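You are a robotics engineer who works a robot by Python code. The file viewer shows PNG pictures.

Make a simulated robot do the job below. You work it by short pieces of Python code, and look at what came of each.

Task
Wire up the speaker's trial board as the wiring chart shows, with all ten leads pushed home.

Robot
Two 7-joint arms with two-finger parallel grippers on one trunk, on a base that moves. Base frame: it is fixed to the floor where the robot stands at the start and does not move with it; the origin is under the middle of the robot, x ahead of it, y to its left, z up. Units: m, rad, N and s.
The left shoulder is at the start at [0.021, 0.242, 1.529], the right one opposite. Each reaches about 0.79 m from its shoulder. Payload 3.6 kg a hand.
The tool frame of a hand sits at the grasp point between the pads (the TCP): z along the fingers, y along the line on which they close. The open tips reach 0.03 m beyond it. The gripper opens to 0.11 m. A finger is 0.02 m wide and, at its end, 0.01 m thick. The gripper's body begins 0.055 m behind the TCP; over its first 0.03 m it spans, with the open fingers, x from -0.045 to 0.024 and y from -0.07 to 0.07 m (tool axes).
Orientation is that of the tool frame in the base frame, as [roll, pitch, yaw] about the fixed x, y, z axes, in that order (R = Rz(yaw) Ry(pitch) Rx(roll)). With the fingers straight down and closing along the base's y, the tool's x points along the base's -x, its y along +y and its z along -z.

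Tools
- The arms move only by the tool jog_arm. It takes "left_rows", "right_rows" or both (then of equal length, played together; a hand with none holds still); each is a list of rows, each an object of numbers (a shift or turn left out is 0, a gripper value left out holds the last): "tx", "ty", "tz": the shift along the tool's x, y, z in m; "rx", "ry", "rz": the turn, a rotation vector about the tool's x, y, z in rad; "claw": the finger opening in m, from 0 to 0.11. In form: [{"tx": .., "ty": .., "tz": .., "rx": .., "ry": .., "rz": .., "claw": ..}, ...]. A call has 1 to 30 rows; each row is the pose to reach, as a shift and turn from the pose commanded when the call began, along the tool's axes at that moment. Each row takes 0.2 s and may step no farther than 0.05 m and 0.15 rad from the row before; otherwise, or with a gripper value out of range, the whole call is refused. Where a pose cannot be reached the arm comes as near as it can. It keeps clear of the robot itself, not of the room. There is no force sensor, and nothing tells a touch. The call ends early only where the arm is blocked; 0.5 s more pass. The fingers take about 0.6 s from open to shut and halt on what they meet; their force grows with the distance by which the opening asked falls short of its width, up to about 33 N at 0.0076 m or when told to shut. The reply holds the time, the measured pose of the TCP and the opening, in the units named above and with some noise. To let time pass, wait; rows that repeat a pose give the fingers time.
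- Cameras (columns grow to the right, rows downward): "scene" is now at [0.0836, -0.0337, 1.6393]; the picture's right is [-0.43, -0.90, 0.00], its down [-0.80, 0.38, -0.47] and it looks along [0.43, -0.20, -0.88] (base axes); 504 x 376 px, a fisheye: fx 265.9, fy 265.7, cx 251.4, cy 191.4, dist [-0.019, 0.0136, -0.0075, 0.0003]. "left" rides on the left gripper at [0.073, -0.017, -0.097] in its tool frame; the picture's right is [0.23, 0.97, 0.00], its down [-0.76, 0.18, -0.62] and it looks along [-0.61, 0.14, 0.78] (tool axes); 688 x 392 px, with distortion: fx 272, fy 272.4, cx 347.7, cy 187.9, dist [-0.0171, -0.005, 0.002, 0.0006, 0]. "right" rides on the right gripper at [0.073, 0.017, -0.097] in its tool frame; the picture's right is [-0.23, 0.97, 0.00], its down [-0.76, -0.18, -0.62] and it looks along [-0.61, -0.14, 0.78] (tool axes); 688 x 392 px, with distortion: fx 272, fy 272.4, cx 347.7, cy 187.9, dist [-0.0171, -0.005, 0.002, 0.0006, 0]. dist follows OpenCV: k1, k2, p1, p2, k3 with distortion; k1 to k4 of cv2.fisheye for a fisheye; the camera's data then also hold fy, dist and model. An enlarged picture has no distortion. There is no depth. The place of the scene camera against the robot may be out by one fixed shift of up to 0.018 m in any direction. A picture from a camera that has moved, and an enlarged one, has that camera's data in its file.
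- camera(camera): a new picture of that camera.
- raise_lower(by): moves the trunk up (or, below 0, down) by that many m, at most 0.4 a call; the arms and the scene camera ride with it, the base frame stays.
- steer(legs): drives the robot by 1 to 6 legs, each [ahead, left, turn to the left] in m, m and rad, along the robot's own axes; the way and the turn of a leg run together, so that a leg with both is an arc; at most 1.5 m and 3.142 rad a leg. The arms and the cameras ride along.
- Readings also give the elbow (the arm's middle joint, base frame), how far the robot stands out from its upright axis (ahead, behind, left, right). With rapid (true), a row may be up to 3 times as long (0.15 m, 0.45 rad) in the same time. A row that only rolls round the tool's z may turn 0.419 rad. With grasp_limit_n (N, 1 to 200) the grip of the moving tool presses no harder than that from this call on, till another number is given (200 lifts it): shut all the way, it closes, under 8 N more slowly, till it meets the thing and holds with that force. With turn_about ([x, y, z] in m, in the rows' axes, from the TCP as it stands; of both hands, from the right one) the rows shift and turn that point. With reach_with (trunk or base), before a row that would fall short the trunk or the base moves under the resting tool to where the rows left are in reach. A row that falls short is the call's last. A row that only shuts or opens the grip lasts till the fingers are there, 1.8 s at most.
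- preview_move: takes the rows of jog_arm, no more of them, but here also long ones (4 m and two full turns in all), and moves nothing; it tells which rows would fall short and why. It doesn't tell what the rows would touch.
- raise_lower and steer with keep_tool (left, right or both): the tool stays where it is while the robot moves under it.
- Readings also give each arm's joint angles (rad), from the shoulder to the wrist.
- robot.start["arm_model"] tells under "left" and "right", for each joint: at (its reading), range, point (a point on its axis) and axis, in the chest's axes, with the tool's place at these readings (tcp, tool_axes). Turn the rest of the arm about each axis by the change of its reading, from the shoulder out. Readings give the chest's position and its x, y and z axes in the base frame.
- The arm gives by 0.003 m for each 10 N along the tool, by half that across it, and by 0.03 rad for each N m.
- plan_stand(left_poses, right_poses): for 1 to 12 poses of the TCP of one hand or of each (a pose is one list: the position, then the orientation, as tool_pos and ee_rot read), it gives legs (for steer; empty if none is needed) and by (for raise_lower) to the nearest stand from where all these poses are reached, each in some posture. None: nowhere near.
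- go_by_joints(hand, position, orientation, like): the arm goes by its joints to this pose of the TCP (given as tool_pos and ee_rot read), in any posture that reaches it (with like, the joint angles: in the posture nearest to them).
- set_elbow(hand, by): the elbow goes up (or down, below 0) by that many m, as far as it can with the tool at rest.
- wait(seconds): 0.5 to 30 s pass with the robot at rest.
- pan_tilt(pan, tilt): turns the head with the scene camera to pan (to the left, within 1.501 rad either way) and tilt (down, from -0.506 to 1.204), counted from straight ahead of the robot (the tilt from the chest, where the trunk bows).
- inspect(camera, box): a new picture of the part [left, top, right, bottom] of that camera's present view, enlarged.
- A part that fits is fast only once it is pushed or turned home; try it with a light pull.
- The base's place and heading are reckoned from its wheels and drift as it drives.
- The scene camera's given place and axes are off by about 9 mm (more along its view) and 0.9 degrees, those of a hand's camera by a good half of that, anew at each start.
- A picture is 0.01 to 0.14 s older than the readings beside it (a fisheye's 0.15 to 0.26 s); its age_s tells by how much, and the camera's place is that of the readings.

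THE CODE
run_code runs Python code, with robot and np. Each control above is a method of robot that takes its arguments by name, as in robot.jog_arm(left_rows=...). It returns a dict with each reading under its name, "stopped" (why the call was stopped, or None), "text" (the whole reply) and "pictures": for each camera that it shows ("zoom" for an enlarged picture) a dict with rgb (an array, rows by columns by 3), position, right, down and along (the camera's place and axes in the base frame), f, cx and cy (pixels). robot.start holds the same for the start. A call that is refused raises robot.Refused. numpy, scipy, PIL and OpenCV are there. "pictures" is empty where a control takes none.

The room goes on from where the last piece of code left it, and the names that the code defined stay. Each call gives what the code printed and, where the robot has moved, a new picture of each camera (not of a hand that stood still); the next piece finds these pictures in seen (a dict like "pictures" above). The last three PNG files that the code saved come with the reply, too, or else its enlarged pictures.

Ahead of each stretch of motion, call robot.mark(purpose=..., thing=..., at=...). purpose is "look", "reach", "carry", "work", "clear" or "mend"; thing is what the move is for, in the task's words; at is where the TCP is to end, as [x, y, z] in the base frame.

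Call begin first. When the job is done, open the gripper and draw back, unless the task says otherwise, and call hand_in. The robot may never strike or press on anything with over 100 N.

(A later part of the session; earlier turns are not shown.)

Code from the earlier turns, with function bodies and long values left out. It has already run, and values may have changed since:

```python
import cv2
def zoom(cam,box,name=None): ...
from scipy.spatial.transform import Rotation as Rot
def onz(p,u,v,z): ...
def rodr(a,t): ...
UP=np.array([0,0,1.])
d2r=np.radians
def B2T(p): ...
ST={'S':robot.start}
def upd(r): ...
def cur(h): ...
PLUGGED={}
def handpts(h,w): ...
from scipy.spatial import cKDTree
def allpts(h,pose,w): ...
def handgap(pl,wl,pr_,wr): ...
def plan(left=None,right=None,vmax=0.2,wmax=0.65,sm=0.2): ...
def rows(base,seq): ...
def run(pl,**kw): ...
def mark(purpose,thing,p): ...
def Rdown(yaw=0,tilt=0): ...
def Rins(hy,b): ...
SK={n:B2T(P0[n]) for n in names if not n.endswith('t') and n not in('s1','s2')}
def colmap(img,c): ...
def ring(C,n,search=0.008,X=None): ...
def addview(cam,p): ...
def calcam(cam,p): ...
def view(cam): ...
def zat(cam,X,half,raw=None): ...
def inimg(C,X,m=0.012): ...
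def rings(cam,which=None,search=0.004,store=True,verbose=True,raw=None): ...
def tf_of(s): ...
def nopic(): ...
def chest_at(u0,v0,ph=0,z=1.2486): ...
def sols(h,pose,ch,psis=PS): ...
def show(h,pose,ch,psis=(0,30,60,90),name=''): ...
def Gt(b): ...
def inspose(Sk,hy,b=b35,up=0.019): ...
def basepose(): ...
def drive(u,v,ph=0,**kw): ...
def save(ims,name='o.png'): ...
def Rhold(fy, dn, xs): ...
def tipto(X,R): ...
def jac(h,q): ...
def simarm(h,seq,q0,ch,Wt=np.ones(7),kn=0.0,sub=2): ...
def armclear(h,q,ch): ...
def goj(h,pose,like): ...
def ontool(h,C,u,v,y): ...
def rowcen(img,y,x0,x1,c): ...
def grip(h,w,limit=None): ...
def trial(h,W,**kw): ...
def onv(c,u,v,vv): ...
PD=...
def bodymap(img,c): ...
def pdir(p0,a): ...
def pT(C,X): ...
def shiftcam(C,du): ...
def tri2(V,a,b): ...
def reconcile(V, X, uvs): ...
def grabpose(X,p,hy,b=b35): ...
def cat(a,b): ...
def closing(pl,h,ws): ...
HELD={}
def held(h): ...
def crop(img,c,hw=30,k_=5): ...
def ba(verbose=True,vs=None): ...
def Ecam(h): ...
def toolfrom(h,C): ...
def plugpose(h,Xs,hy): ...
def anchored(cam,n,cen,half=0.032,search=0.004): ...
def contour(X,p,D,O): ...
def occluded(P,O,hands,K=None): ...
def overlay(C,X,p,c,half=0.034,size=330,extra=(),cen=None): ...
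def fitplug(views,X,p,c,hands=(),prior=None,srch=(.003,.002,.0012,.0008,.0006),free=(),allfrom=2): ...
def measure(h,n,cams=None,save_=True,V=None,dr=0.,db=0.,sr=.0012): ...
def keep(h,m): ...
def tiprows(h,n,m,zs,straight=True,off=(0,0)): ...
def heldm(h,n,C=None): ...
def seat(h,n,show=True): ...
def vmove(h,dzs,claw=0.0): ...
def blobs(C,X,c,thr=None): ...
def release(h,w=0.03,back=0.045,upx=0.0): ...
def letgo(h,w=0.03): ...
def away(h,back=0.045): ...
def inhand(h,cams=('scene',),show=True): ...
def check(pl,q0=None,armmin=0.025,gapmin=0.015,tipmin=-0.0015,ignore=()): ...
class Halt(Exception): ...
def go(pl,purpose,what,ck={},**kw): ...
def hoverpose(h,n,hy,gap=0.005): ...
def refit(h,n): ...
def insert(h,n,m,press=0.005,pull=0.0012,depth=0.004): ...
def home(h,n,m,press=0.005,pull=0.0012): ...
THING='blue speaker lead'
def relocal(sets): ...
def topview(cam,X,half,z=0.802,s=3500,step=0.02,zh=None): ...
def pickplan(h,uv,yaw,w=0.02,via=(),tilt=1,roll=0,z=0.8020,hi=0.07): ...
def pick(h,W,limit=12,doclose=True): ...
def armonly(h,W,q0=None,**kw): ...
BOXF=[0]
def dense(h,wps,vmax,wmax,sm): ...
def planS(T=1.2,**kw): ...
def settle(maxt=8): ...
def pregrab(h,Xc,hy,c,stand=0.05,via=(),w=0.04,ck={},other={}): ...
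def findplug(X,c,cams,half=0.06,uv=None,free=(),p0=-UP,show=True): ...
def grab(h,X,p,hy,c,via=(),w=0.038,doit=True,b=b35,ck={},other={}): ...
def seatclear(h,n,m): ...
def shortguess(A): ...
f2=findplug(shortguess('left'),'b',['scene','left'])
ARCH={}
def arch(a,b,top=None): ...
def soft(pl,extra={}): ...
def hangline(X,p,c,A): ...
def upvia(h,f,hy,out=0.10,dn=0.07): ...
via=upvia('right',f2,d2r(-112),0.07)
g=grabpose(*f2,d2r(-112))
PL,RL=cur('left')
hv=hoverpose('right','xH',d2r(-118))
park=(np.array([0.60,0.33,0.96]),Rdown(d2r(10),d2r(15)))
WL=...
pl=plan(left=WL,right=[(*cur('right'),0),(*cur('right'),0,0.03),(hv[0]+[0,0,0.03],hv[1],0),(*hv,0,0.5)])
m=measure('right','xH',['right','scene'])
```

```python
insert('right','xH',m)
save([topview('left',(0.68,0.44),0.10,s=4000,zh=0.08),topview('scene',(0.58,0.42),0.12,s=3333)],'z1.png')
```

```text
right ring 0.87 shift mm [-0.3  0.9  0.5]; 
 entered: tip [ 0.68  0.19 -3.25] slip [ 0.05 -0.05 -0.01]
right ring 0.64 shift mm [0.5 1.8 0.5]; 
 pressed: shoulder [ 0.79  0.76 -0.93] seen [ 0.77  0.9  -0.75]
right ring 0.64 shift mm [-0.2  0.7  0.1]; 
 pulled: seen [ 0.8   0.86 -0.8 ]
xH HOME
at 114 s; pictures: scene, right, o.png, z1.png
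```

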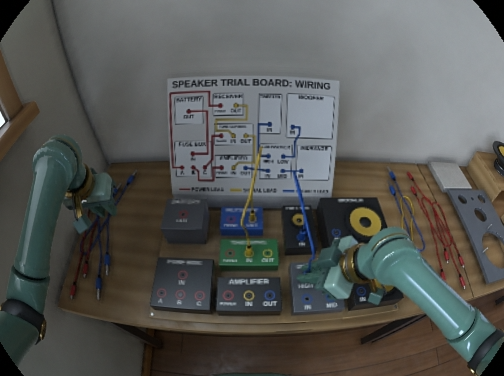

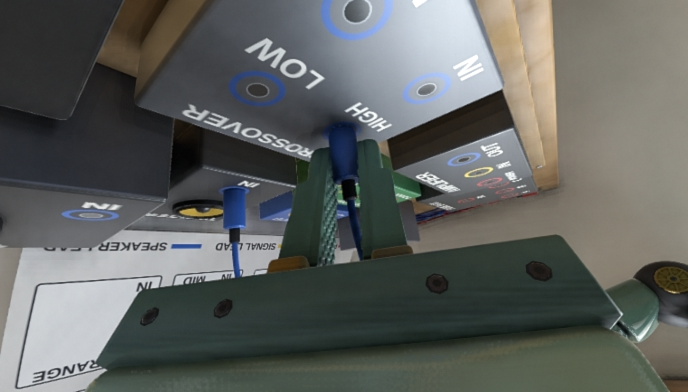

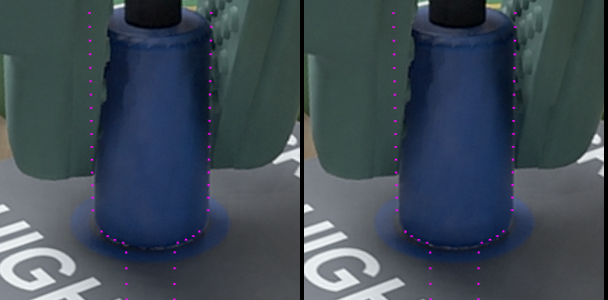

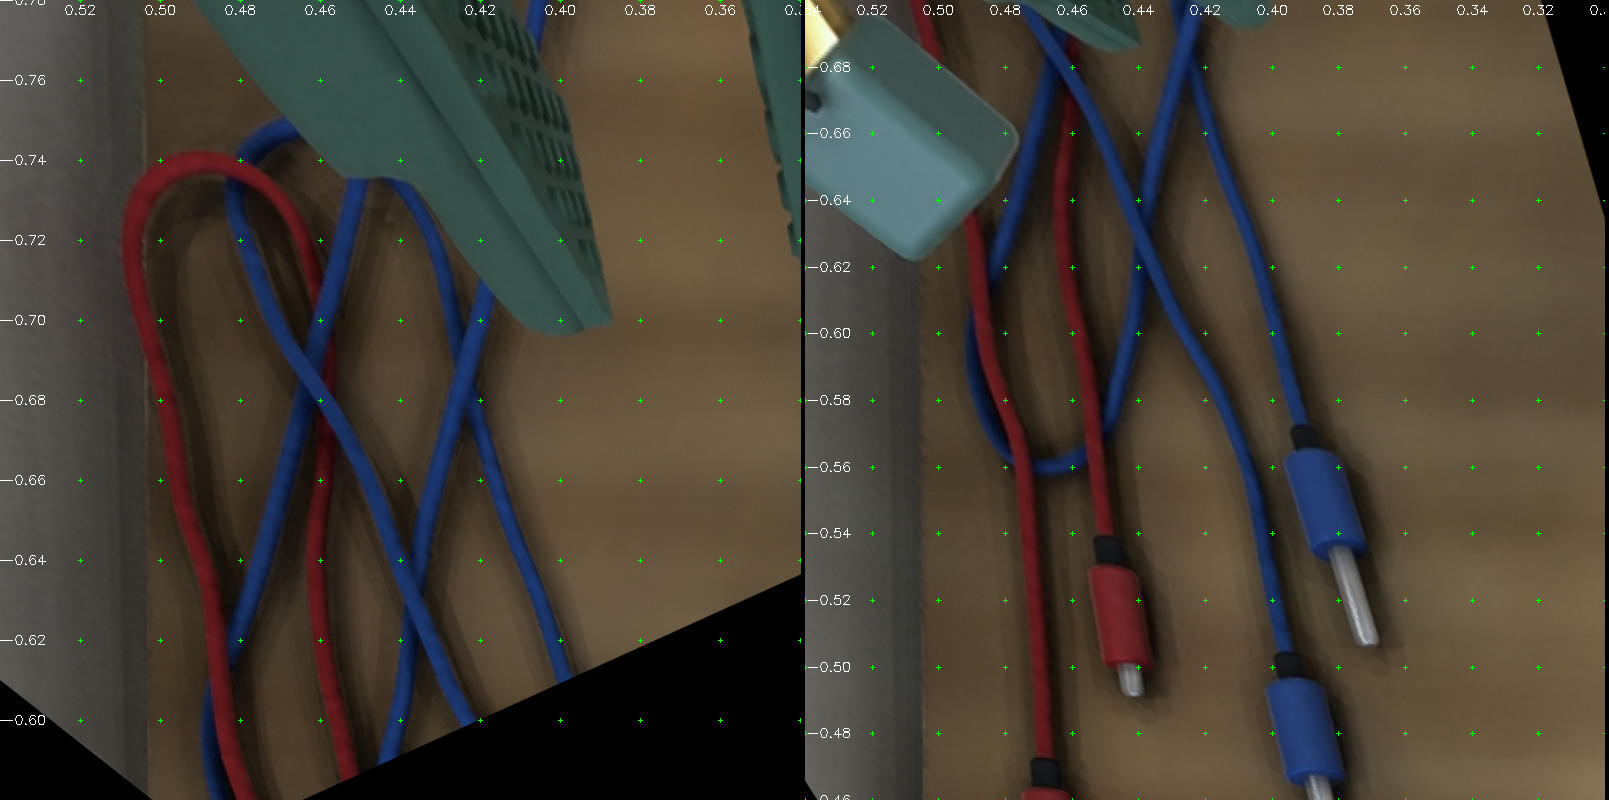

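```python
def gapof(X1,n,C):
    O=B2T(C['position']);d=X1-O;t=((SK[n]-O)[:2]@d[:2])/(d[:2]@d[:2]);return (O+t*d-SK[n])[2]
def home(h,n,m,press=0.005,pull=0.0012):
    c=HELD[h]['c'];gap=(m[0]-SK[n])[2];tot=gap+press;N=max(3,int(np.ceil(tot/0.004)));vmove(h,-tot*np.arange(1,N+1)/N)
    m,X1=refit(h,n);g=gapof(X1,n,m[4][0]);print('\n pressed: gap %.2f slip'%(g*1000),((X1-m[0])*1000).round(2));ims=[overlay(m[4][0],SK[n],-UP,c,half=0.02,size=300,cen=SK[n]+[0,0,0.01])]
    if g>0.0005: save(ims);raise Halt('not home yet')
    up=press+gapof(m[0],n,m[4][0])+pull;vmove(h,[up*0.6,up])
    m,X1=refit(h,n);g=gapof(X1,n,m[4][0]);print('\n pulled: gap %.2f'%(g*1000));ims.append(overlay(m[4][0],SK[n],-UP,c,half=0.02,size=300,cen=SK[n]+[0,0,0.01]));save(ims)
    if g>0.0005: raise Halt('came up on the pull')
    PLUGGED[n]=SK[n].copy();print(n,'HOME')
arch('tw','xH')
letgo('right')
wait_r=inspose([0.455,-0.235,0.975],d2r(-105))
Wp=pickplan('left',(0.593,0.4185),30,w=0.013,hi=0.025)
pl=plan(right=away('right',0.055)+[(*wait_r,0.04)],left=[(Wp[0][0]+[0,-0.01,0.04],Wp[0][1],0.013),Wp[0]+(0.5,)]);soft(pl);go(pl,'reach',THING,dict(ignore=['xH']))
def fingerview(h,Wl,half=0.035):
    P,R=Wl[:2];w=Wl[2];tip=P+R[:,2]*0.028;s=6000;im=topview(h,tip,half,0.8025,s,0.01)
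    for sg in(1,-1):
        q=np.array([[x,sg*y,0.03] for x,y in((-.01,w/2),(.01,w/2),(.01,w/2+.01),(-.01,w/2+.01))])@R.T+P
        cv2.polylines(im,[np.c_[(tip[1]+half-q[:,1])*s,(tip[0]+half-q[:,0])*s].astype(np.int32)],True,(255,255,0),1)
    return im
save([fingerview('left',Wp[1])])
```

```text
right width 0.0304 t 114.5
left soft {}
right soft {'tw-xH': '0.005@0'}
left OK 10 rows tip:0.025/table@9 | arm (0.061, 'lwall') margin 0.40 j6 err 0.0000 q [ 0.47  0.54 -0.09  1.45  1.33 -2.22  1.32] E [0.3  0.4  1.01]
right OK 10 rows tip:0.007/xo@0 finger:0.024/xo@0 | arm (0.118, 'midc') margin 0.14 j4 err 0.0000 q [ 0.04  1.31 -0.15  2.37  1.92 -1.28 -0.22] E [ 0.2  -0.54  1.16]
gap 0.370
left end err mm [ 0.3 -1.6  0.4] deg [ 0.15  0.26 -0.17] w 0.013
right end err mm [ 2.4 -1.2  1.3] deg [-0.05  0.04  0.22] w 0.0395
at 117 s; pictures: scene, right, left, o.png
```

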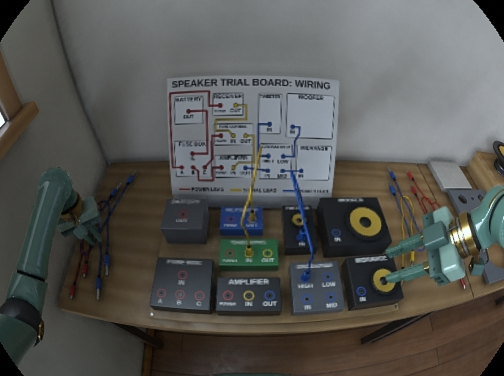

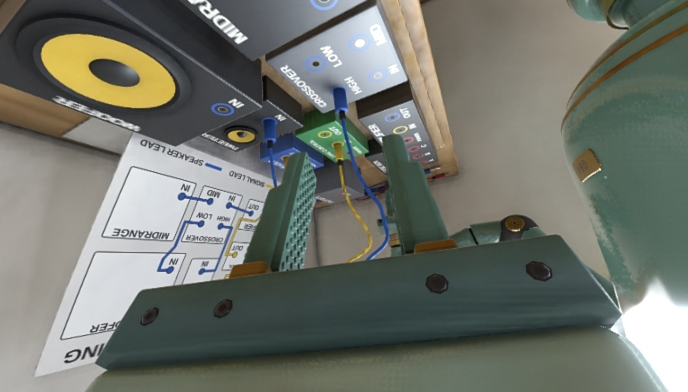

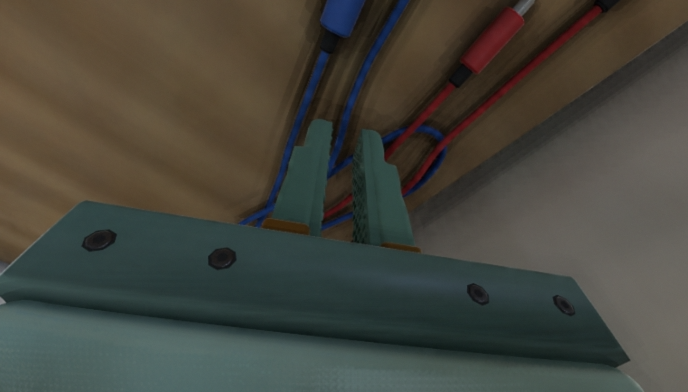

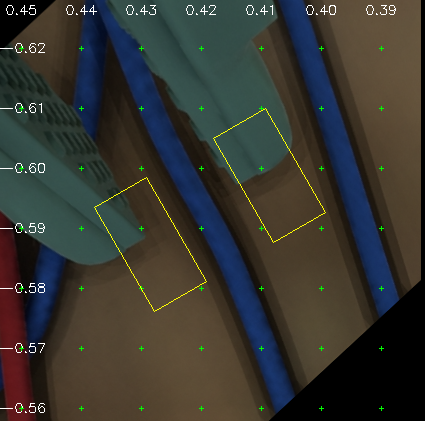

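```python
def descend(h,target,w,limit=12):
    C=calcam(h,view(h));P,R=toolfrom(h,C);P[2]=(P[2]+cur(h)[0][2])/2;d=target[0]-P;n=max(3,int(np.ceil(np.linalg.norm(d)/0.012)))
    s=np.sin(np.pi/2*np.arange(1,n+1)/n);seq=[(P+d*np.array([min(1,x*1.6)]*2+[x]),target[1],w) for x in s]
    mark('reach',THING,target[0]);r=upd(robot.jog_arm(**{h+'_rows':rows((P,R),seq)}));grip(h,0.0,limit)
    if not 0.0022<ST['S'][h+'_grip_width']<0.0048: raise Halt('cable grip odd')
descend('left',Wp[1],0.013)
P,R=cur('left')
W=[(P+[0,-0.005,0.05],R,0,0.5),(*tipto([0.635,0.35,0.96],Rdown(d2r(20),d2r(25))),0,0.6),(*tipto([0.66,0.32,1.08],Rdown(d2r(12),d2r(55))),0,0.6)]
go(plan(left=W),'carry',THING)
save([zoom('scene',[40,140,180,310])['rgb']])
```

```text
left width 0.0033 t 119.4
left OK 20 rows tip:-0.001/table@0 finger:0.021/table@0 body:0.039/lwall@0 | arm (0.053, 'lwall') margin 0.26 j4 err 0.0000 q [ 0.51  0.6  -0.22  2.25  0.88 -1.99  1.3 ] E [0.31 0.42 1.02]
gap 0.478
left end err mm [-0.8 -0.1  0.5] deg [-0.25 -0.05  0.15] w 0.0036
at 124 s; pictures: scene, left, o.png
```

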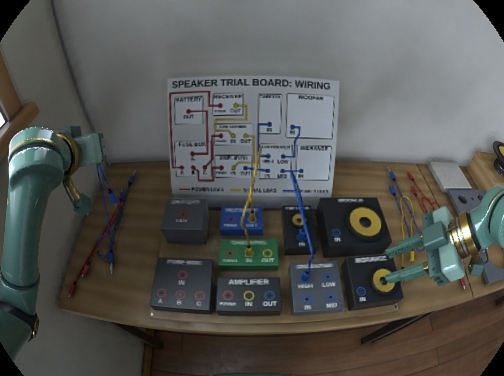

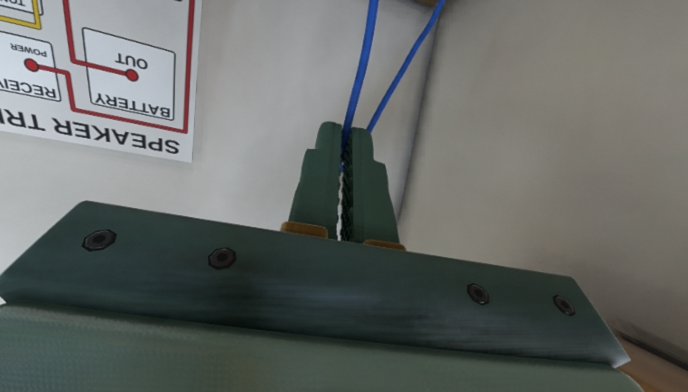

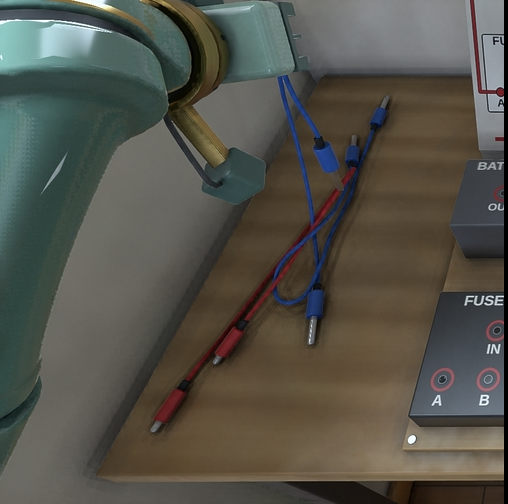

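```python
W=[(*tipto([0.76,0.30,1.17],Rdown(d2r(18),d2r(80))),0,0.5),(*tipto([0.76,0.29,1.24],Rdown(d2r(18),d2r(90))),0,0.4)]
go(plan(left=W),'carry',THING)
save([zoom('scene',[40,130,180,300])['rgb']])
```

```text
left OK 16 rows  | arm (0.055, 'lwall') margin 0.26 j4 err 0.0000 q [ 0.86  0.51 -0.51  2.    0.15 -1.55  1.28] E [0.39 0.38 1.06]
gap 0.444
left end err mm [-0.  -0.9  0.8] deg [ 0.03 -0.09 -0.13] w 0.0036
at 128 s; pictures: scene, left, o.png
```

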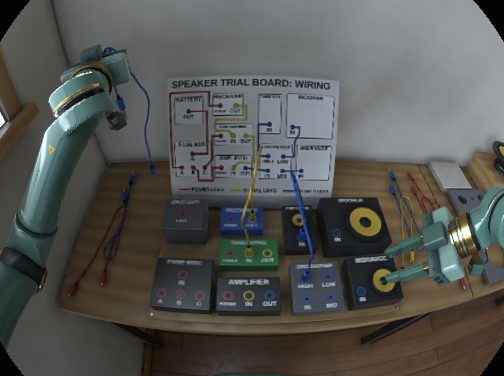

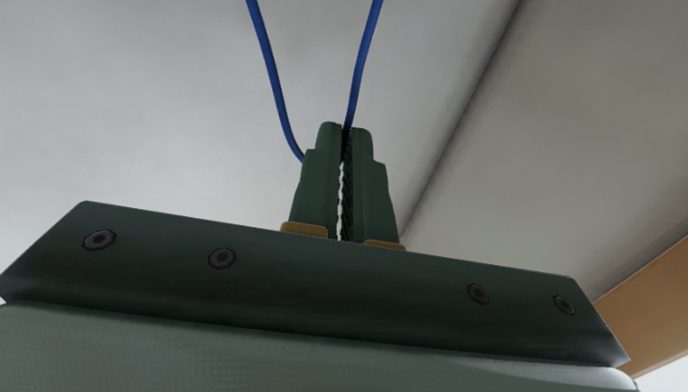

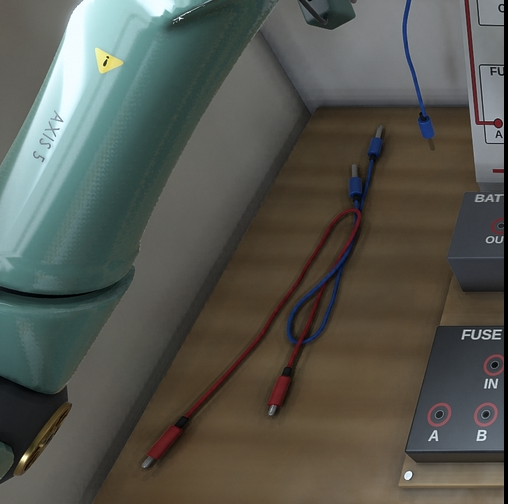

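```python
W=[(*tipto([0.70,0.27,1.37],Rdown(d2r(0),d2r(90))),0,0.8),(*tipto([0.53,0.12,1.36],Rhold(d2r(-60),0,-1)@rodr(UP,d2r(35))),0),(*tipto([0.445,0.0,1.355],Rhold(d2r(-85),0,-1)),0,0.8),(*tipto([0.445,-0.145,1.355],Rhold(d2r(-85),0,-1)),0,0.6)]
pl=planS(left=W,wmax=0.74,vmax=0.245);soft(pl);go(pl,'carry',THING)
upd(robot.wait(seconds=2.5));nopic()
```

```text
left soft {}
left BAD 32 rows  | arm (0.016, 'sill') margin 0.10 j4 err 0.0000 q [ 1.08 -0.1  -0.61  2.22  1.4  -1.4   2.2 ] E [0.45 0.2  1.1 ]
gap 0.218
Traceback (most recent call last):
  File "code75", line 3, in <module>
    pl=planS(left=W,wmax=0.74,vmax=0.245);soft(pl);go(pl,'carry',THING)
                                                   ~~^^^^^^^^^^^^^^^^^^
  File "code55", line 23, in go
    if not check(pl,**ck): raise Halt('check failed, nothing moved')
                           ^^^^^^^^^^^^^^^^^^^^^^^^^^^^^^^^^^^^^^^^^
Halt: check failed, nothing moved
at 128 s; pictures: none, as the robot has not moved
```

```python
best_=[]
for y1,y2,rl,p2 in[(10,-45,50,(0.55,0.10)),(15,-35,45,(0.57,0.10)),(5,-50,20,(0.54,0.08)),(10,-60,10,(0.53,0.07))]:
    W=[(*tipto([0.70,0.25,1.37],Rdown(d2r(y1),d2r(90))),0,0.8),(*tipto([*p2,1.36],Rhold(d2r(y2),0,-1)@rodr(UP,d2r(rl))),0),(*tipto([0.45,-0.02,1.355],Rhold(d2r(-80),0,-1)),0,0.8),(*tipto([0.445,-0.145,1.355],Rhold(d2r(-85),0,-1)),0,0.6)]
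    BOXF[0]=1.2;o=armonly('left',W,sm=0.08,wmax=0.74,vmax=0.245);BOXF[0]=0;print(y1,y2,o);best_.append((min(o[0],0.05)+min(o[1],0.1)*0.2,W))
```

```text
10 -45 (0.074, np.float64(0.00013699374315623292), np.float64(4.91105674930047e-16), array([0.4 , 0.11, 1.07]), 0.2061)
15 -35 (0.076, np.float64(0.0005388079843999805), np.float64(3.435651125468574e-16), array([0.4 , 0.11, 1.07]), 0.2061)
5 -50 (0.067, np.float64(0.00014036510771503474), np.float64(3.7777092682747843e-16), array([0.4 , 0.11, 1.07]), 0.206)
10 -60 (0.074, np.float64(0.00041320474981215716), np.float64(1.010400240608701e-15), array([0.4 , 0.11, 1.07]), 0.2061)
at 128 s; pictures: none, as the robot has not moved
```

```python
best_=[]
for y1,y2,rl,p2,v1 in[(0,-60,35,(0.53,0.10),0.25),(0,-60,35,(0.53,0.12),0.25),(0,-60,25,(0.53,0.11),0.26),(3,-60,35,(0.53,0.12),0.27),(0,-58,35,(0.53,0.09),0.27)]:
    W=[(*tipto([0.70,v1,1.37],Rdown(d2r(y1),d2r(90))),0,0.8),(*tipto([*p2,1.36],Rhold(d2r(y2),0,-1)@rodr(UP,d2r(rl))),0),(*tipto([0.445,0.0,1.355],Rhold(d2r(-85),0,-1)),0,0.8),(*tipto([0.445,-0.145,1.355],Rhold(d2r(-88),0,-1)),0,0.6)]
    BOXF[0]=1.2;o=armonly('left',W,sm=0.08,wmax=0.74,vmax=0.245);BOXF[0]=0;print(y1,y2,o);best_.append((min(o[0],0.045)+min(o[1],0.1)*0.2,W))
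W=max(best_,key=lambda x:x[0])[1]
pl=planS(left=W,wmax=0.74,vmax=0.245);soft(pl);go(pl,'carry',THING,dict(armmin=0.035))
upd(robot.wait(seconds=2.5));nopic()
```

```text
0 -60 (0.044, np.float64(0.10050687609605369), np.float64(4.543490975925315e-16), array([0.44, 0.18, 1.09]), 0.1827)
0 -60 (0.036, np.float64(0.10185728925016946), np.float64(4.543490975925315e-16), array([0.44, 0.19, 1.09]), 0.1674)
0 -60 (0.035, np.float64(0.09861256321764023), np.float64(2.617397471895985e-16), array([0.44, 0.18, 1.08]), 0.1741)
3 -60 (0.035, np.float64(0.10204216250346088), np.float64(3.4050094083617307e-16), array([0.44, 0.18, 1.09]), 0.1664)
0 -58 (0.028, np.float64(0.08547067309487266), np.float64(3.545511297072125e-16), array([0.44, 0.19, 1.09]), 0.1903)
left soft {}
left OK 32 rows  | arm (0.044, 'sill') margin 0.10 j4 err 0.0000 q [ 1.03 -0.16 -0.55  2.19  1.49 -1.47  2.12] E [0.44 0.18 1.09]
gap 0.219
left end err mm [-0.2  1.4 -0. ] deg [0.4  0.19 0.19] w 0.0036
at 138 s; pictures: scene, left, n.png
```

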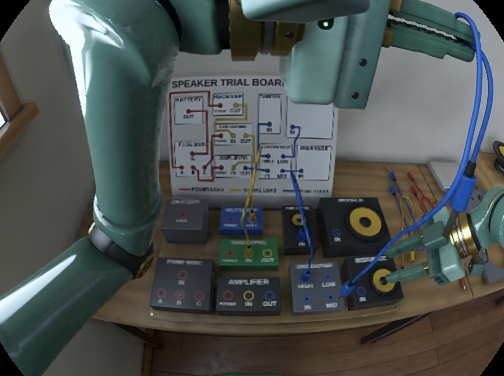

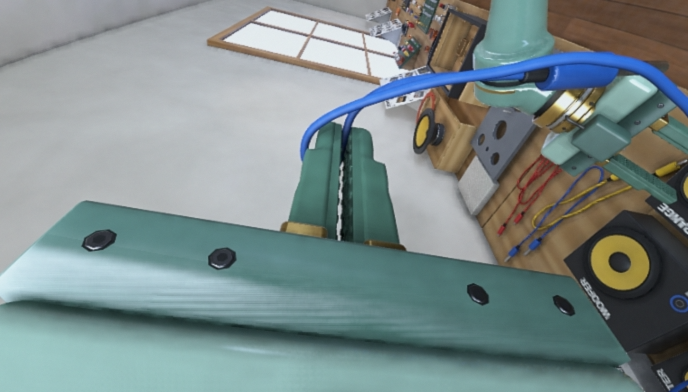

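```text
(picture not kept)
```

```python
C=calcam('scene',view('scene'));X=B2T(onz(C,347,290,1.01));print(X)
try: f1=findplug(X,'b',['scene','right'],half=0.06)
except Halt as e: print(e)
save([view('right')['rgb']],'z1.png')
```

```text
[ 0.413  -0.1342  1.0099]
plug [ 0.4069 -0.1296  1.0086] [-0.024 -0.017 -1.   ] [82, 6] 0.9 ray gap 6.3 mm
at 138 s; pictures: o.png, z1.png
```

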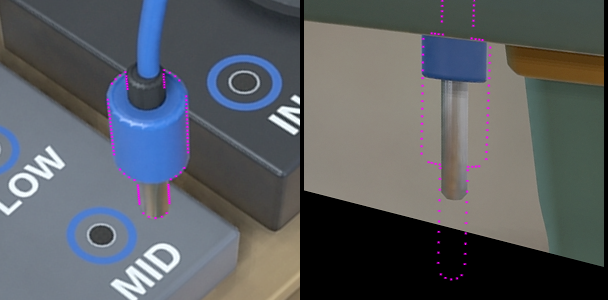

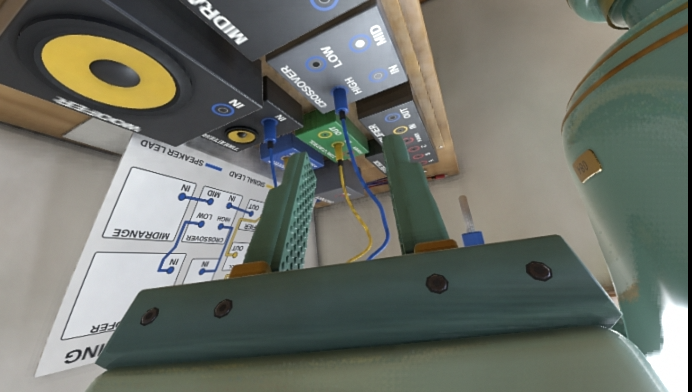

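```python
Vv=ST['W'];Cv=[calcam('scene',view('scene')),calcam('right',view('right'))];Xc,e=tri2(Cv,(347,290),(473,246));print(Xc,e)
d=np.array([0.475,-0.165,1.0])-Xc;PL,RL=cur('left')
g=grabpose(Xc+d-UP*0.015,-UP,d2r(-103));ap=g[1][:,2]*[1,1,0.4];ap/=np.linalg.norm(ap)
pl=planS(left=[(PL+d,RL,0)],right=[(g[0]-ap*0.055,g[1],0.04)],vmax=0.15);soft(pl);go(pl,'reach',THING)
upd(robot.wait(seconds=1.5))
f1=findplug(Xc+d,'b',['scene','right'],half=0.05)
```

```text
[ 0.4044 -0.1237  1.037 ] 0.0006914725373495883
left soft {}
right soft {}
left OK 11 rows  | arm (0.166, 'fuse') margin 0.17 j2 err 0.0000 q [ 0.96 -0.23 -0.54  1.9   1.49 -1.36  1.76] E [0.42 0.16 1.07]
right OK 11 rows  | arm (0.258, 'midc') margin 0.12 j4 err 0.0000 q [ 0.37  1.24 -0.31  2.39  2.02 -1.47 -0.05] E [ 0.24 -0.53  1.15]
gap 0.135
left end err mm [ 1.  -1.9 -0.4] deg [0. 0. 0.] w 0.0036
right end err mm [-2.2  0.7 -0.5] deg [-0.08 -0.34 -0.33] w 0.0395
plug [ 0.4707 -0.1696  0.9895] [-0.028 -0.033 -0.999] [85, 82] 0.78 ray gap 1.7 mm
at 144 s; pictures: scene, right, left, o.png
```

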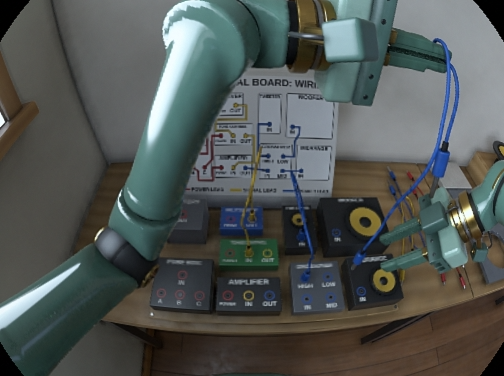

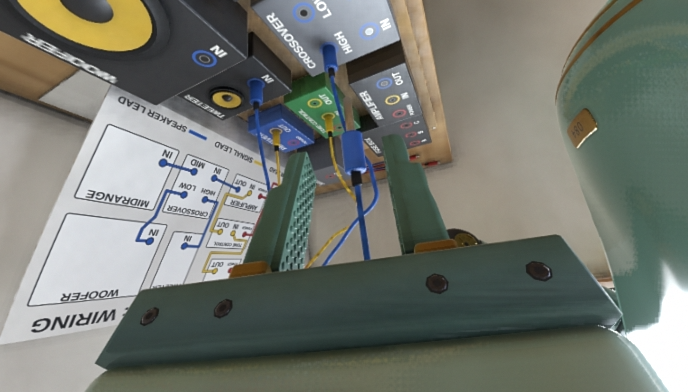

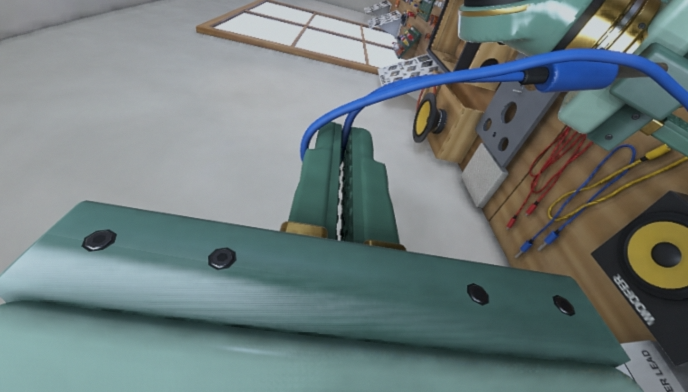

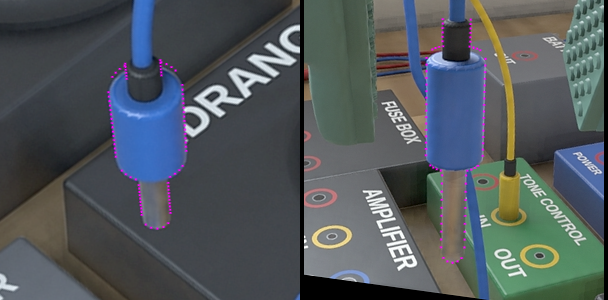

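```python
rings('right',['woo','xL','xM','xI','toneO'],0.008);rings('scene',['woo','xL','xM','xI','toneO','mid'],0.008);ba();print(SK['woo'])
grab('right',*f1,d2r(-103),'b');inhand('right',cams=(),show=False)
hv=hoverpose('right','woo',d2r(-112))
pl=plan(left=[(*tipto([0.585,-0.15,1.195],Rhold(d2r(-75),d2r(38),-1)),0)],right=[(hv[0]+[-0.03,-0.005,0.05],hv[1],0),(hv[0]+[0,0,0.012],hv[1],0),(*hv,0,0.5)],vmax=0.16);soft(pl)
go(pl,'carry',THING+' to WOOFER IN')
m=measure('right','woo',['right','scene','left']);seatclear('right','woo',m)
```

```text
right {'woo': (0.2, -0.7), 'xL': (0.3, -0.6), 'xI': (0.3, -0.5), 'toneO': (0.2, -1.0)}
scene {'woo': (-0.8, 0.6), 'xL': (-0.8, 0.6), 'xM': (-0.8, 0.6), 'xI': (-0.8, 0.6), 'toneO': (-1.0, 0.6), 'mid': (-0.8, 0.6)}
rms 0.53 fingers 0.33 [0.0098 0.001  0.0302] {'scene': [-5.0, -4.6, 8.5, -1.9, 1.4, -1.3], 'right': [-0.5, -4.4, -3.6, 4.6, 7.6, -11.8], 'left': [3.6, 3.8, 5.6, 4.6, -6.7, -1.3]} stand [-0.294  -0.0009  0.0009  0.0001 -0.     -0.0001]
[ 0.6015 -0.1871  0.8741]
right OK 10 rows  | arm (0.244, 'midc') margin 0.11 j4 err 0.0000 q [ 0.55  1.04 -0.53  2.38  1.9  -1.62  0.17] E [ 0.28 -0.5   1.1 ]
gap 0.108
right end err mm [ 0.8 -0.8 -0.4] deg [0.13 0.18 0.18] w 0.0133
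in hand [ 0.0117 -0.      0.0356] [0.574 0.001 0.819] [53] 0.88
left soft {}
right soft {}
left OK 10 rows  | arm (0.171, 'fuse') margin 0.22 j2 err 0.0000 q [ 1.25 -0.   -0.8   1.73  1.61 -1.71  2.15] E [0.47 0.22 1.14]
right OK 10 rows  | arm (0.16, 'midc') margin 0.15 j4 err 0.0000 q [ 0.58  0.77 -0.56  1.85  1.69 -1.54 -0.13] E [ 0.31 -0.44  1.05]
gap 0.106
left end err mm [-1.6 -0.3  0.3] deg [ 0.11  0.03 -0.19] w 0.0036
right end err mm [-1.  -0.5  0.8] deg [0.   0.07 0.32] w 0.0133
right ring 0.92 shift mm [-0.7 -0.5  1.1]; scene ring 0.86 shift mm [ 0.9 -0.6  0. ]; left ring 0.49 shift mm [1.4 0.7 0. ]; 
 hand only tip [-1.62  0.71  7.  ] | all tip [-2.07 -0.14  7.32] shoulder [-1.92  0.33 37.41] p [-0.005 -0.016 -1.   ] [40, 38, 23] 0.77 inhand [0.0121 0.0001 0.0351] b 35.8
at home: {'tip': (0.0074, 'woo'), 'finger': (0.0142, 'wooc'), 'body': (0.057, 'wooc'), 'cam': (0.0514, 'wooc'), 'wrist': (0.0979, 'wooc')}
at 149 s; pictures: scene, right, left, o.png
```

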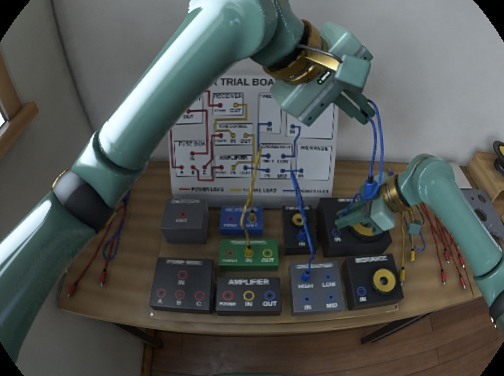

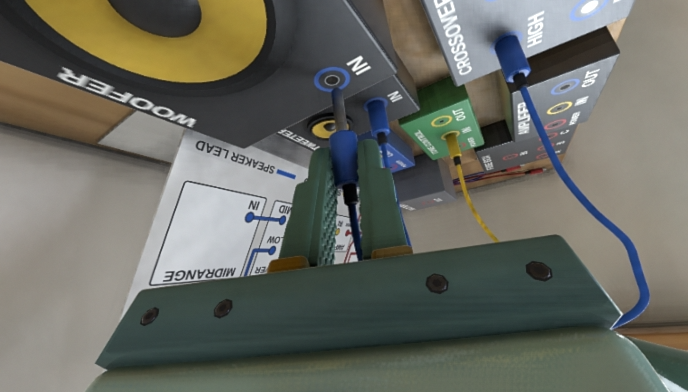

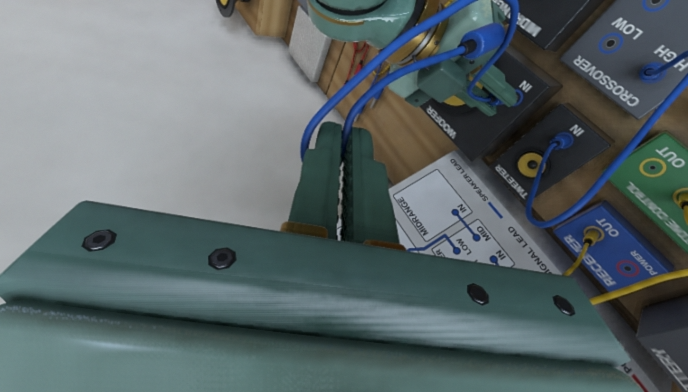

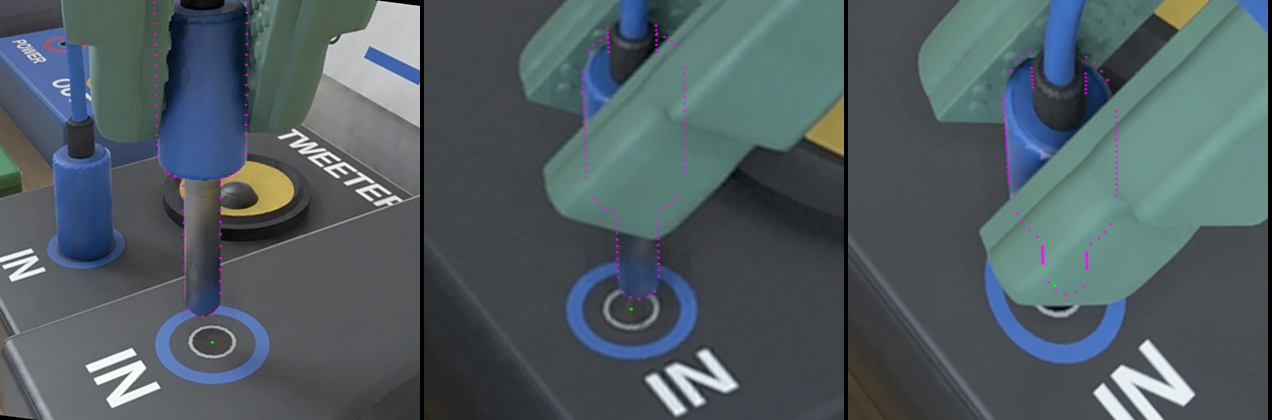

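```python
FOLLOW={}
def vmove(h,dzs,claw=0.0):
    R=cur(h)[1];a={h+'_rows':[dict(zip(('tx','ty','tz'),map(float,R.T@[0,0,d])),claw=claw) for d in dzs]}
    for o,d in list(FOLLOW.items()):
        Ro=cur(o)[1];a[o+'_rows']=[dict(zip(('tx','ty','tz'),map(float,Ro.T@np.array(d)*(i+1)/len(dzs)))) for i in range(len(dzs))];FOLLOW.pop(o)
    return upd(robot.jog_arm(**a))
FOLLOW['left']=[0,0,-0.02]
insert('right','woo',m)
save([zoom('scene',[300,80,450,260])['rgb'],zoom('left',[280,0,600,182])['rgb']],'z1.png')
```

```text
right ring 0.87 shift mm [-0.8  0.   2.3]; 
 entered: tip [ 0.24  0.4  -4.89] slip [ 0.16 -0.18 -0.15]
right ring 0.64 shift mm [-0.3 -0.1  1.4]; 
 pressed: gap 0.48 slip [ 0.22 -0.08  0.08]
right ring 0.64 shift mm [ 0.1 -0.8 -0.3]; 
 pulled: gap 0.28
woo HOME
at 153 s; pictures: scene, right, left, o.png, z1.png
```

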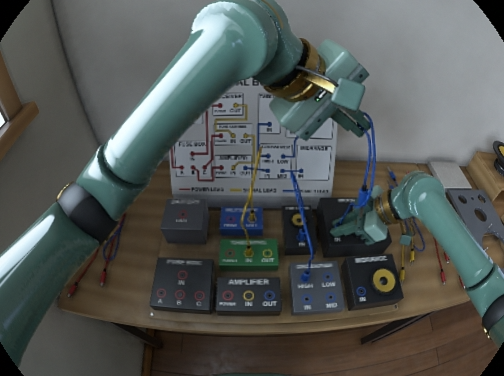

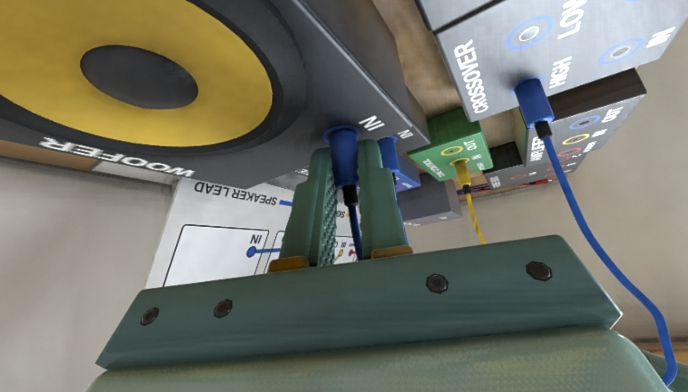

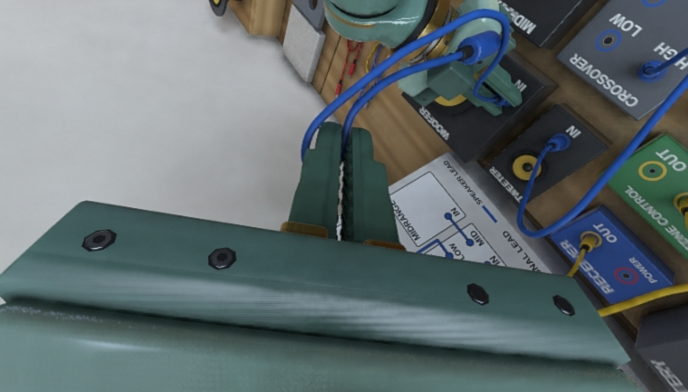

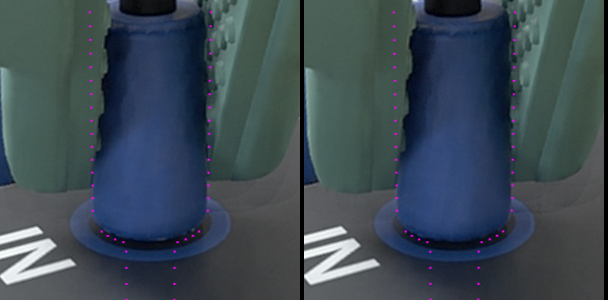

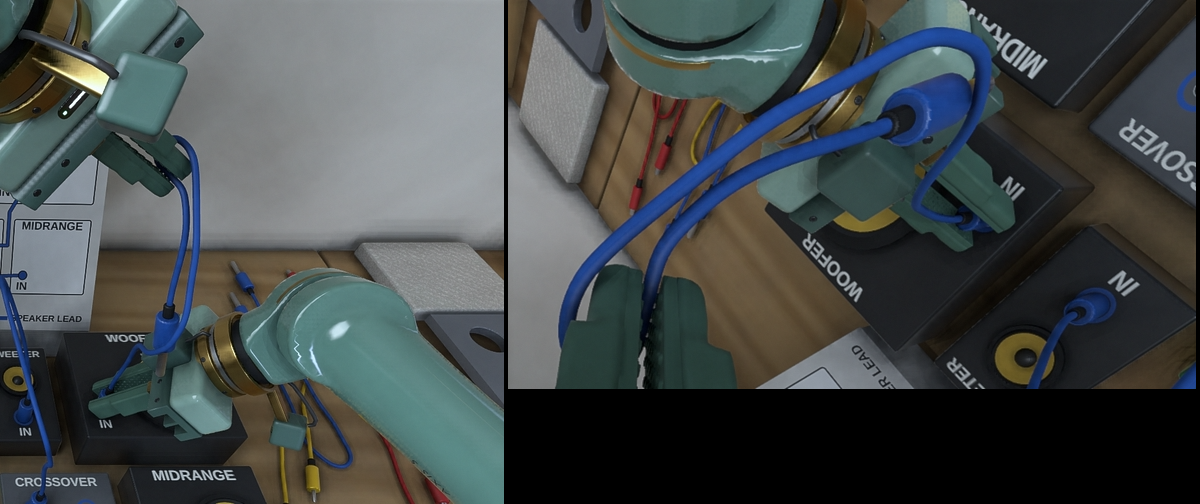

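```python
mark('work',THING+' into WOOFER IN',cur('right')[0])
def closeup(h,n,size=400):
    m,X1=refit(h,n);print(' gap %.2f'%(gapof(X1,n,m[4][0])*1000));return overlay(m[4][0],SK[n],-UP,HELD[h]['c'],half=0.012,size=size,cen=SK[n]+[0,0,0.002])
i0=closeup('right','woo');vmove('right',[-0.004,-0.007,-0.0088]);i1=closeup('right','woo');vmove('right',[0.005,0.0085]);i2=closeup('right','woo');save([i0,i1,i2])
```

```text
right ring 0.63 shift mm [ 0.  -1.  -0.2];  gap 0.27
right ring 0.62 shift mm [-0.3  0.4  0.5];  gap 0.21
right ring 0.63 shift mm [-0.4 -0.1  0.2];  gap -0.16
at 155 s; pictures: scene, o.png
```

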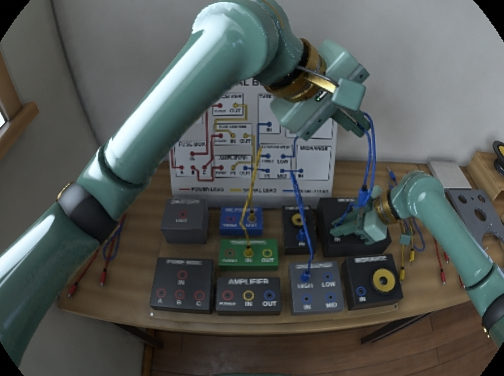

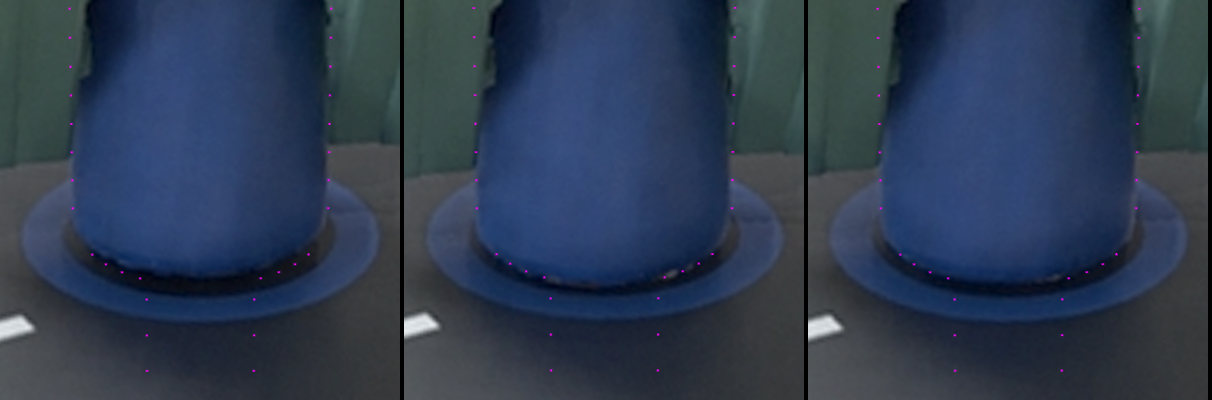

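```python
def home(h,n,m,press=0.007,pull=0.0010):
    c=HELD[h]['c'];gap=(m[0]-SK[n])[2];tot=gap+press;N=max(3,int(np.ceil(tot/0.004)));vmove(h,-tot*np.arange(1,N+1)/N)
    m,X1=refit(h,n);g=gapof(X1,n,m[4][0]);print('\n pressed: gap %.2f slip'%(g*1000),((X1-m[0])*1000).round(2));ov=lambda:overlay(m[4][0],SK[n],-UP,c,half=0.013,size=300,cen=SK[n]+[0,0,0.003]);ims=[ov()]
    if g>0.0006: save(ims);raise Halt('not home yet')
    up=press+gapof(m[0],n,m[4][0])+pull;vmove(h,[up*0.6,up])
    m,X1=refit(h,n);g=gapof(X1,n,m[4][0]);print('\n pulled: gap %.2f'%(g*1000));ims.append(ov());save(ims)
    if g>0.0003: raise Halt('not flush after the pull')
    PLUGGED[n]=SK[n].copy();print(n,'HOME')
insert.__defaults__=(0.007,0.001,0.004)
letgo('right')
pl=plan(right=away('right',0.055)+[(*inspose([0.50,-0.27,1.0],d2r(-108)),0.04)],left=[(*cur('left'),0,0.1),(*tipto([0.565,-0.135,1.20],Rhold(d2r(-80),d2r(68),-1)),0)]);soft(pl)
go(pl,'reach',THING,dict(ignore=['woo']))
save([zoom('scene',[290,70,450,260])['rgb'],zoom('left',[240,0,560,182])['rgb']])
```

```text
right width 0.0302 t 155.3
left soft {}
right soft {}
left OK 10 rows  | arm (0.187, 'sill') margin 0.30 j2 err 0.0000 q [ 1.67 -0.1  -1.03  1.38  2.17 -2.12  2.34] E [0.49 0.19 1.26]
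right OK 10 rows tip:0.009/woo@0 finger:0.016/wooc@0 | arm (0.137, 'midc') margin 0.30 j4 err 0.0000 q [ 0.22  1.32 -0.18  2.21  2.08 -1.38 -0.25] E [ 0.22 -0.54  1.17]
gap 0.128
left end err mm [-1.8 -0.   1. ] deg [-0.39  0.05  0.11] w 0.0036
right end err mm [ 0.2 -0.1  0.1] deg [-0.31 -0.22 -0.22] w 0.04
at 159 s; pictures: scene, right, left, o.png
```

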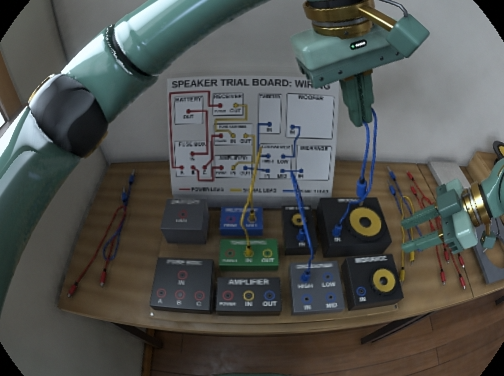

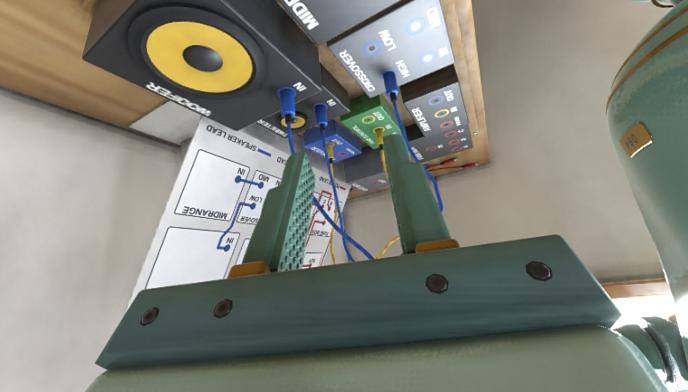

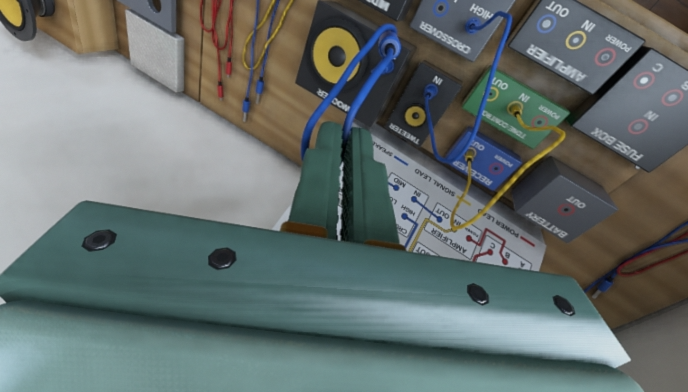

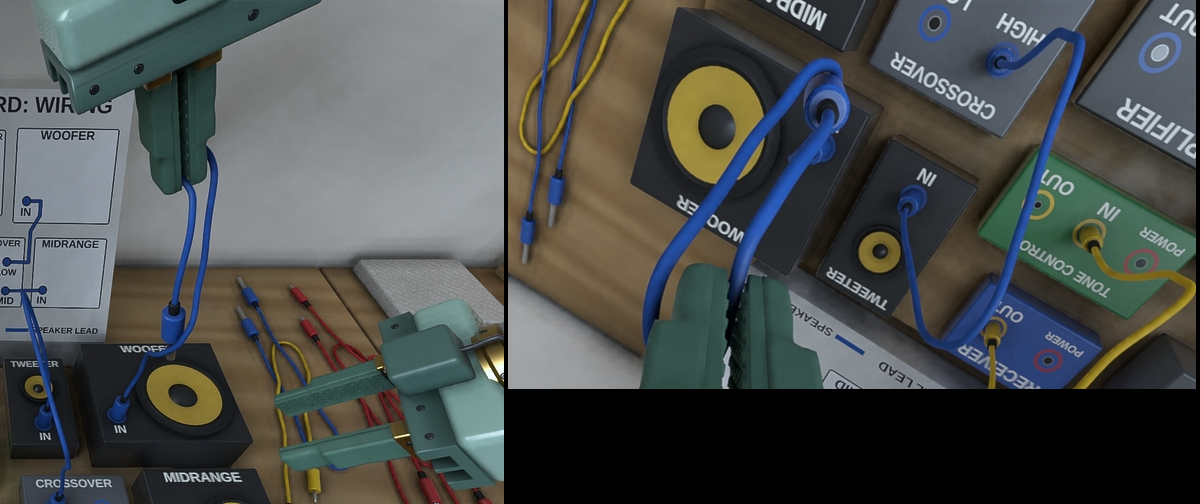

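```python
Rn=Rot.from_euler('z',d2r(-35)).as_matrix()@Rhold(d2r(-55),d2r(62),-1)
pl=planS(left=[(*tipto([0.515,-0.195,1.21],Rn),0)],vmax=0.12);soft(pl)
go(pl,'mend',THING);upd(robot.wait(seconds=1.0))
save([zoom('scene',[300,70,480,280])['rgb'],zoom('left',[240,0,560,182])['rgb']])
```

```text
left soft {}
left OK 11 rows  | arm (0.187, 'sill') margin 0.18 j2 err 0.0000 q [ 1.63 -0.23 -0.99  1.38  2.09 -2.03  2.23] E [0.48 0.15 1.25]
gap 0.118
left end err mm [ 1.1 -0.5 -0.6] deg [ 0.18  0.12 -0.09] w 0.0036
at 162 s; pictures: scene, left, o.png
```

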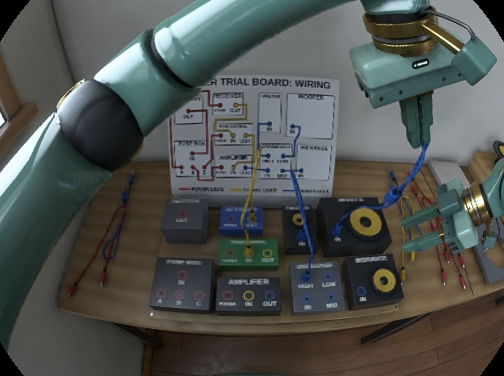

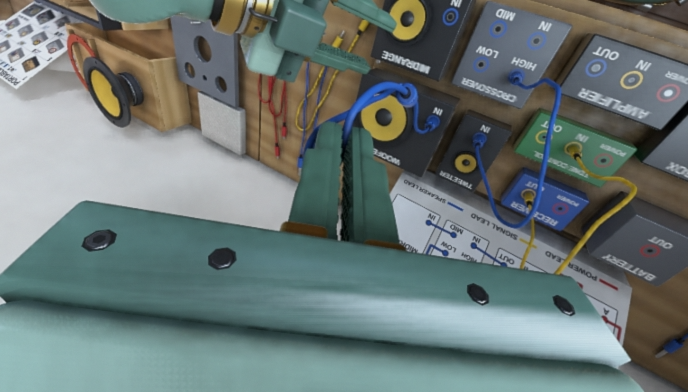

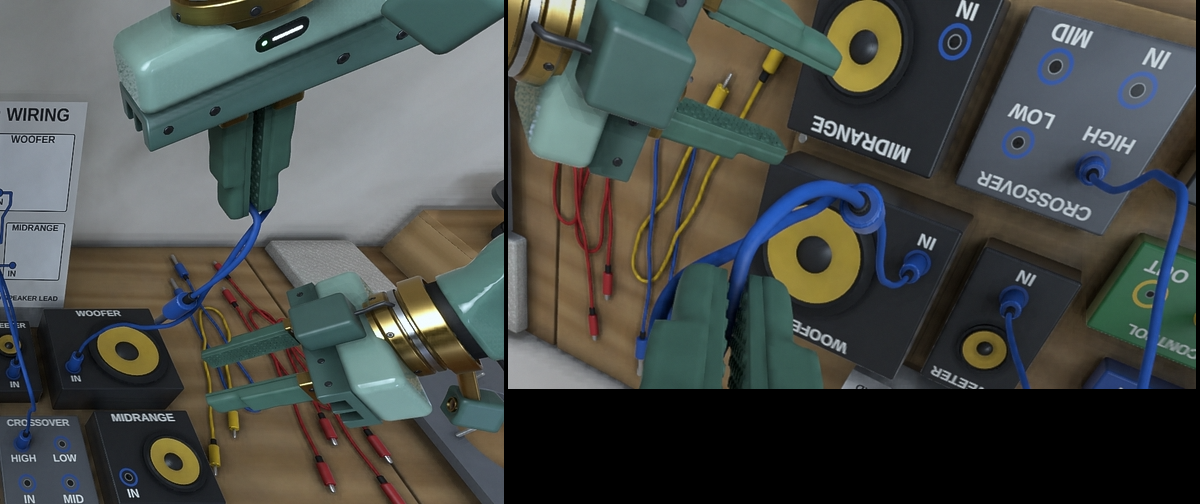

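```python
a=zoom('scene',[355,130,445,220]);b=zoom('left',[300,66,440,146]);save([a['rgb'],b['rgb']]);save([view('right')['rgb']],'z1.png')
```

```text
at 162 s; pictures: o.png, z1.png
```

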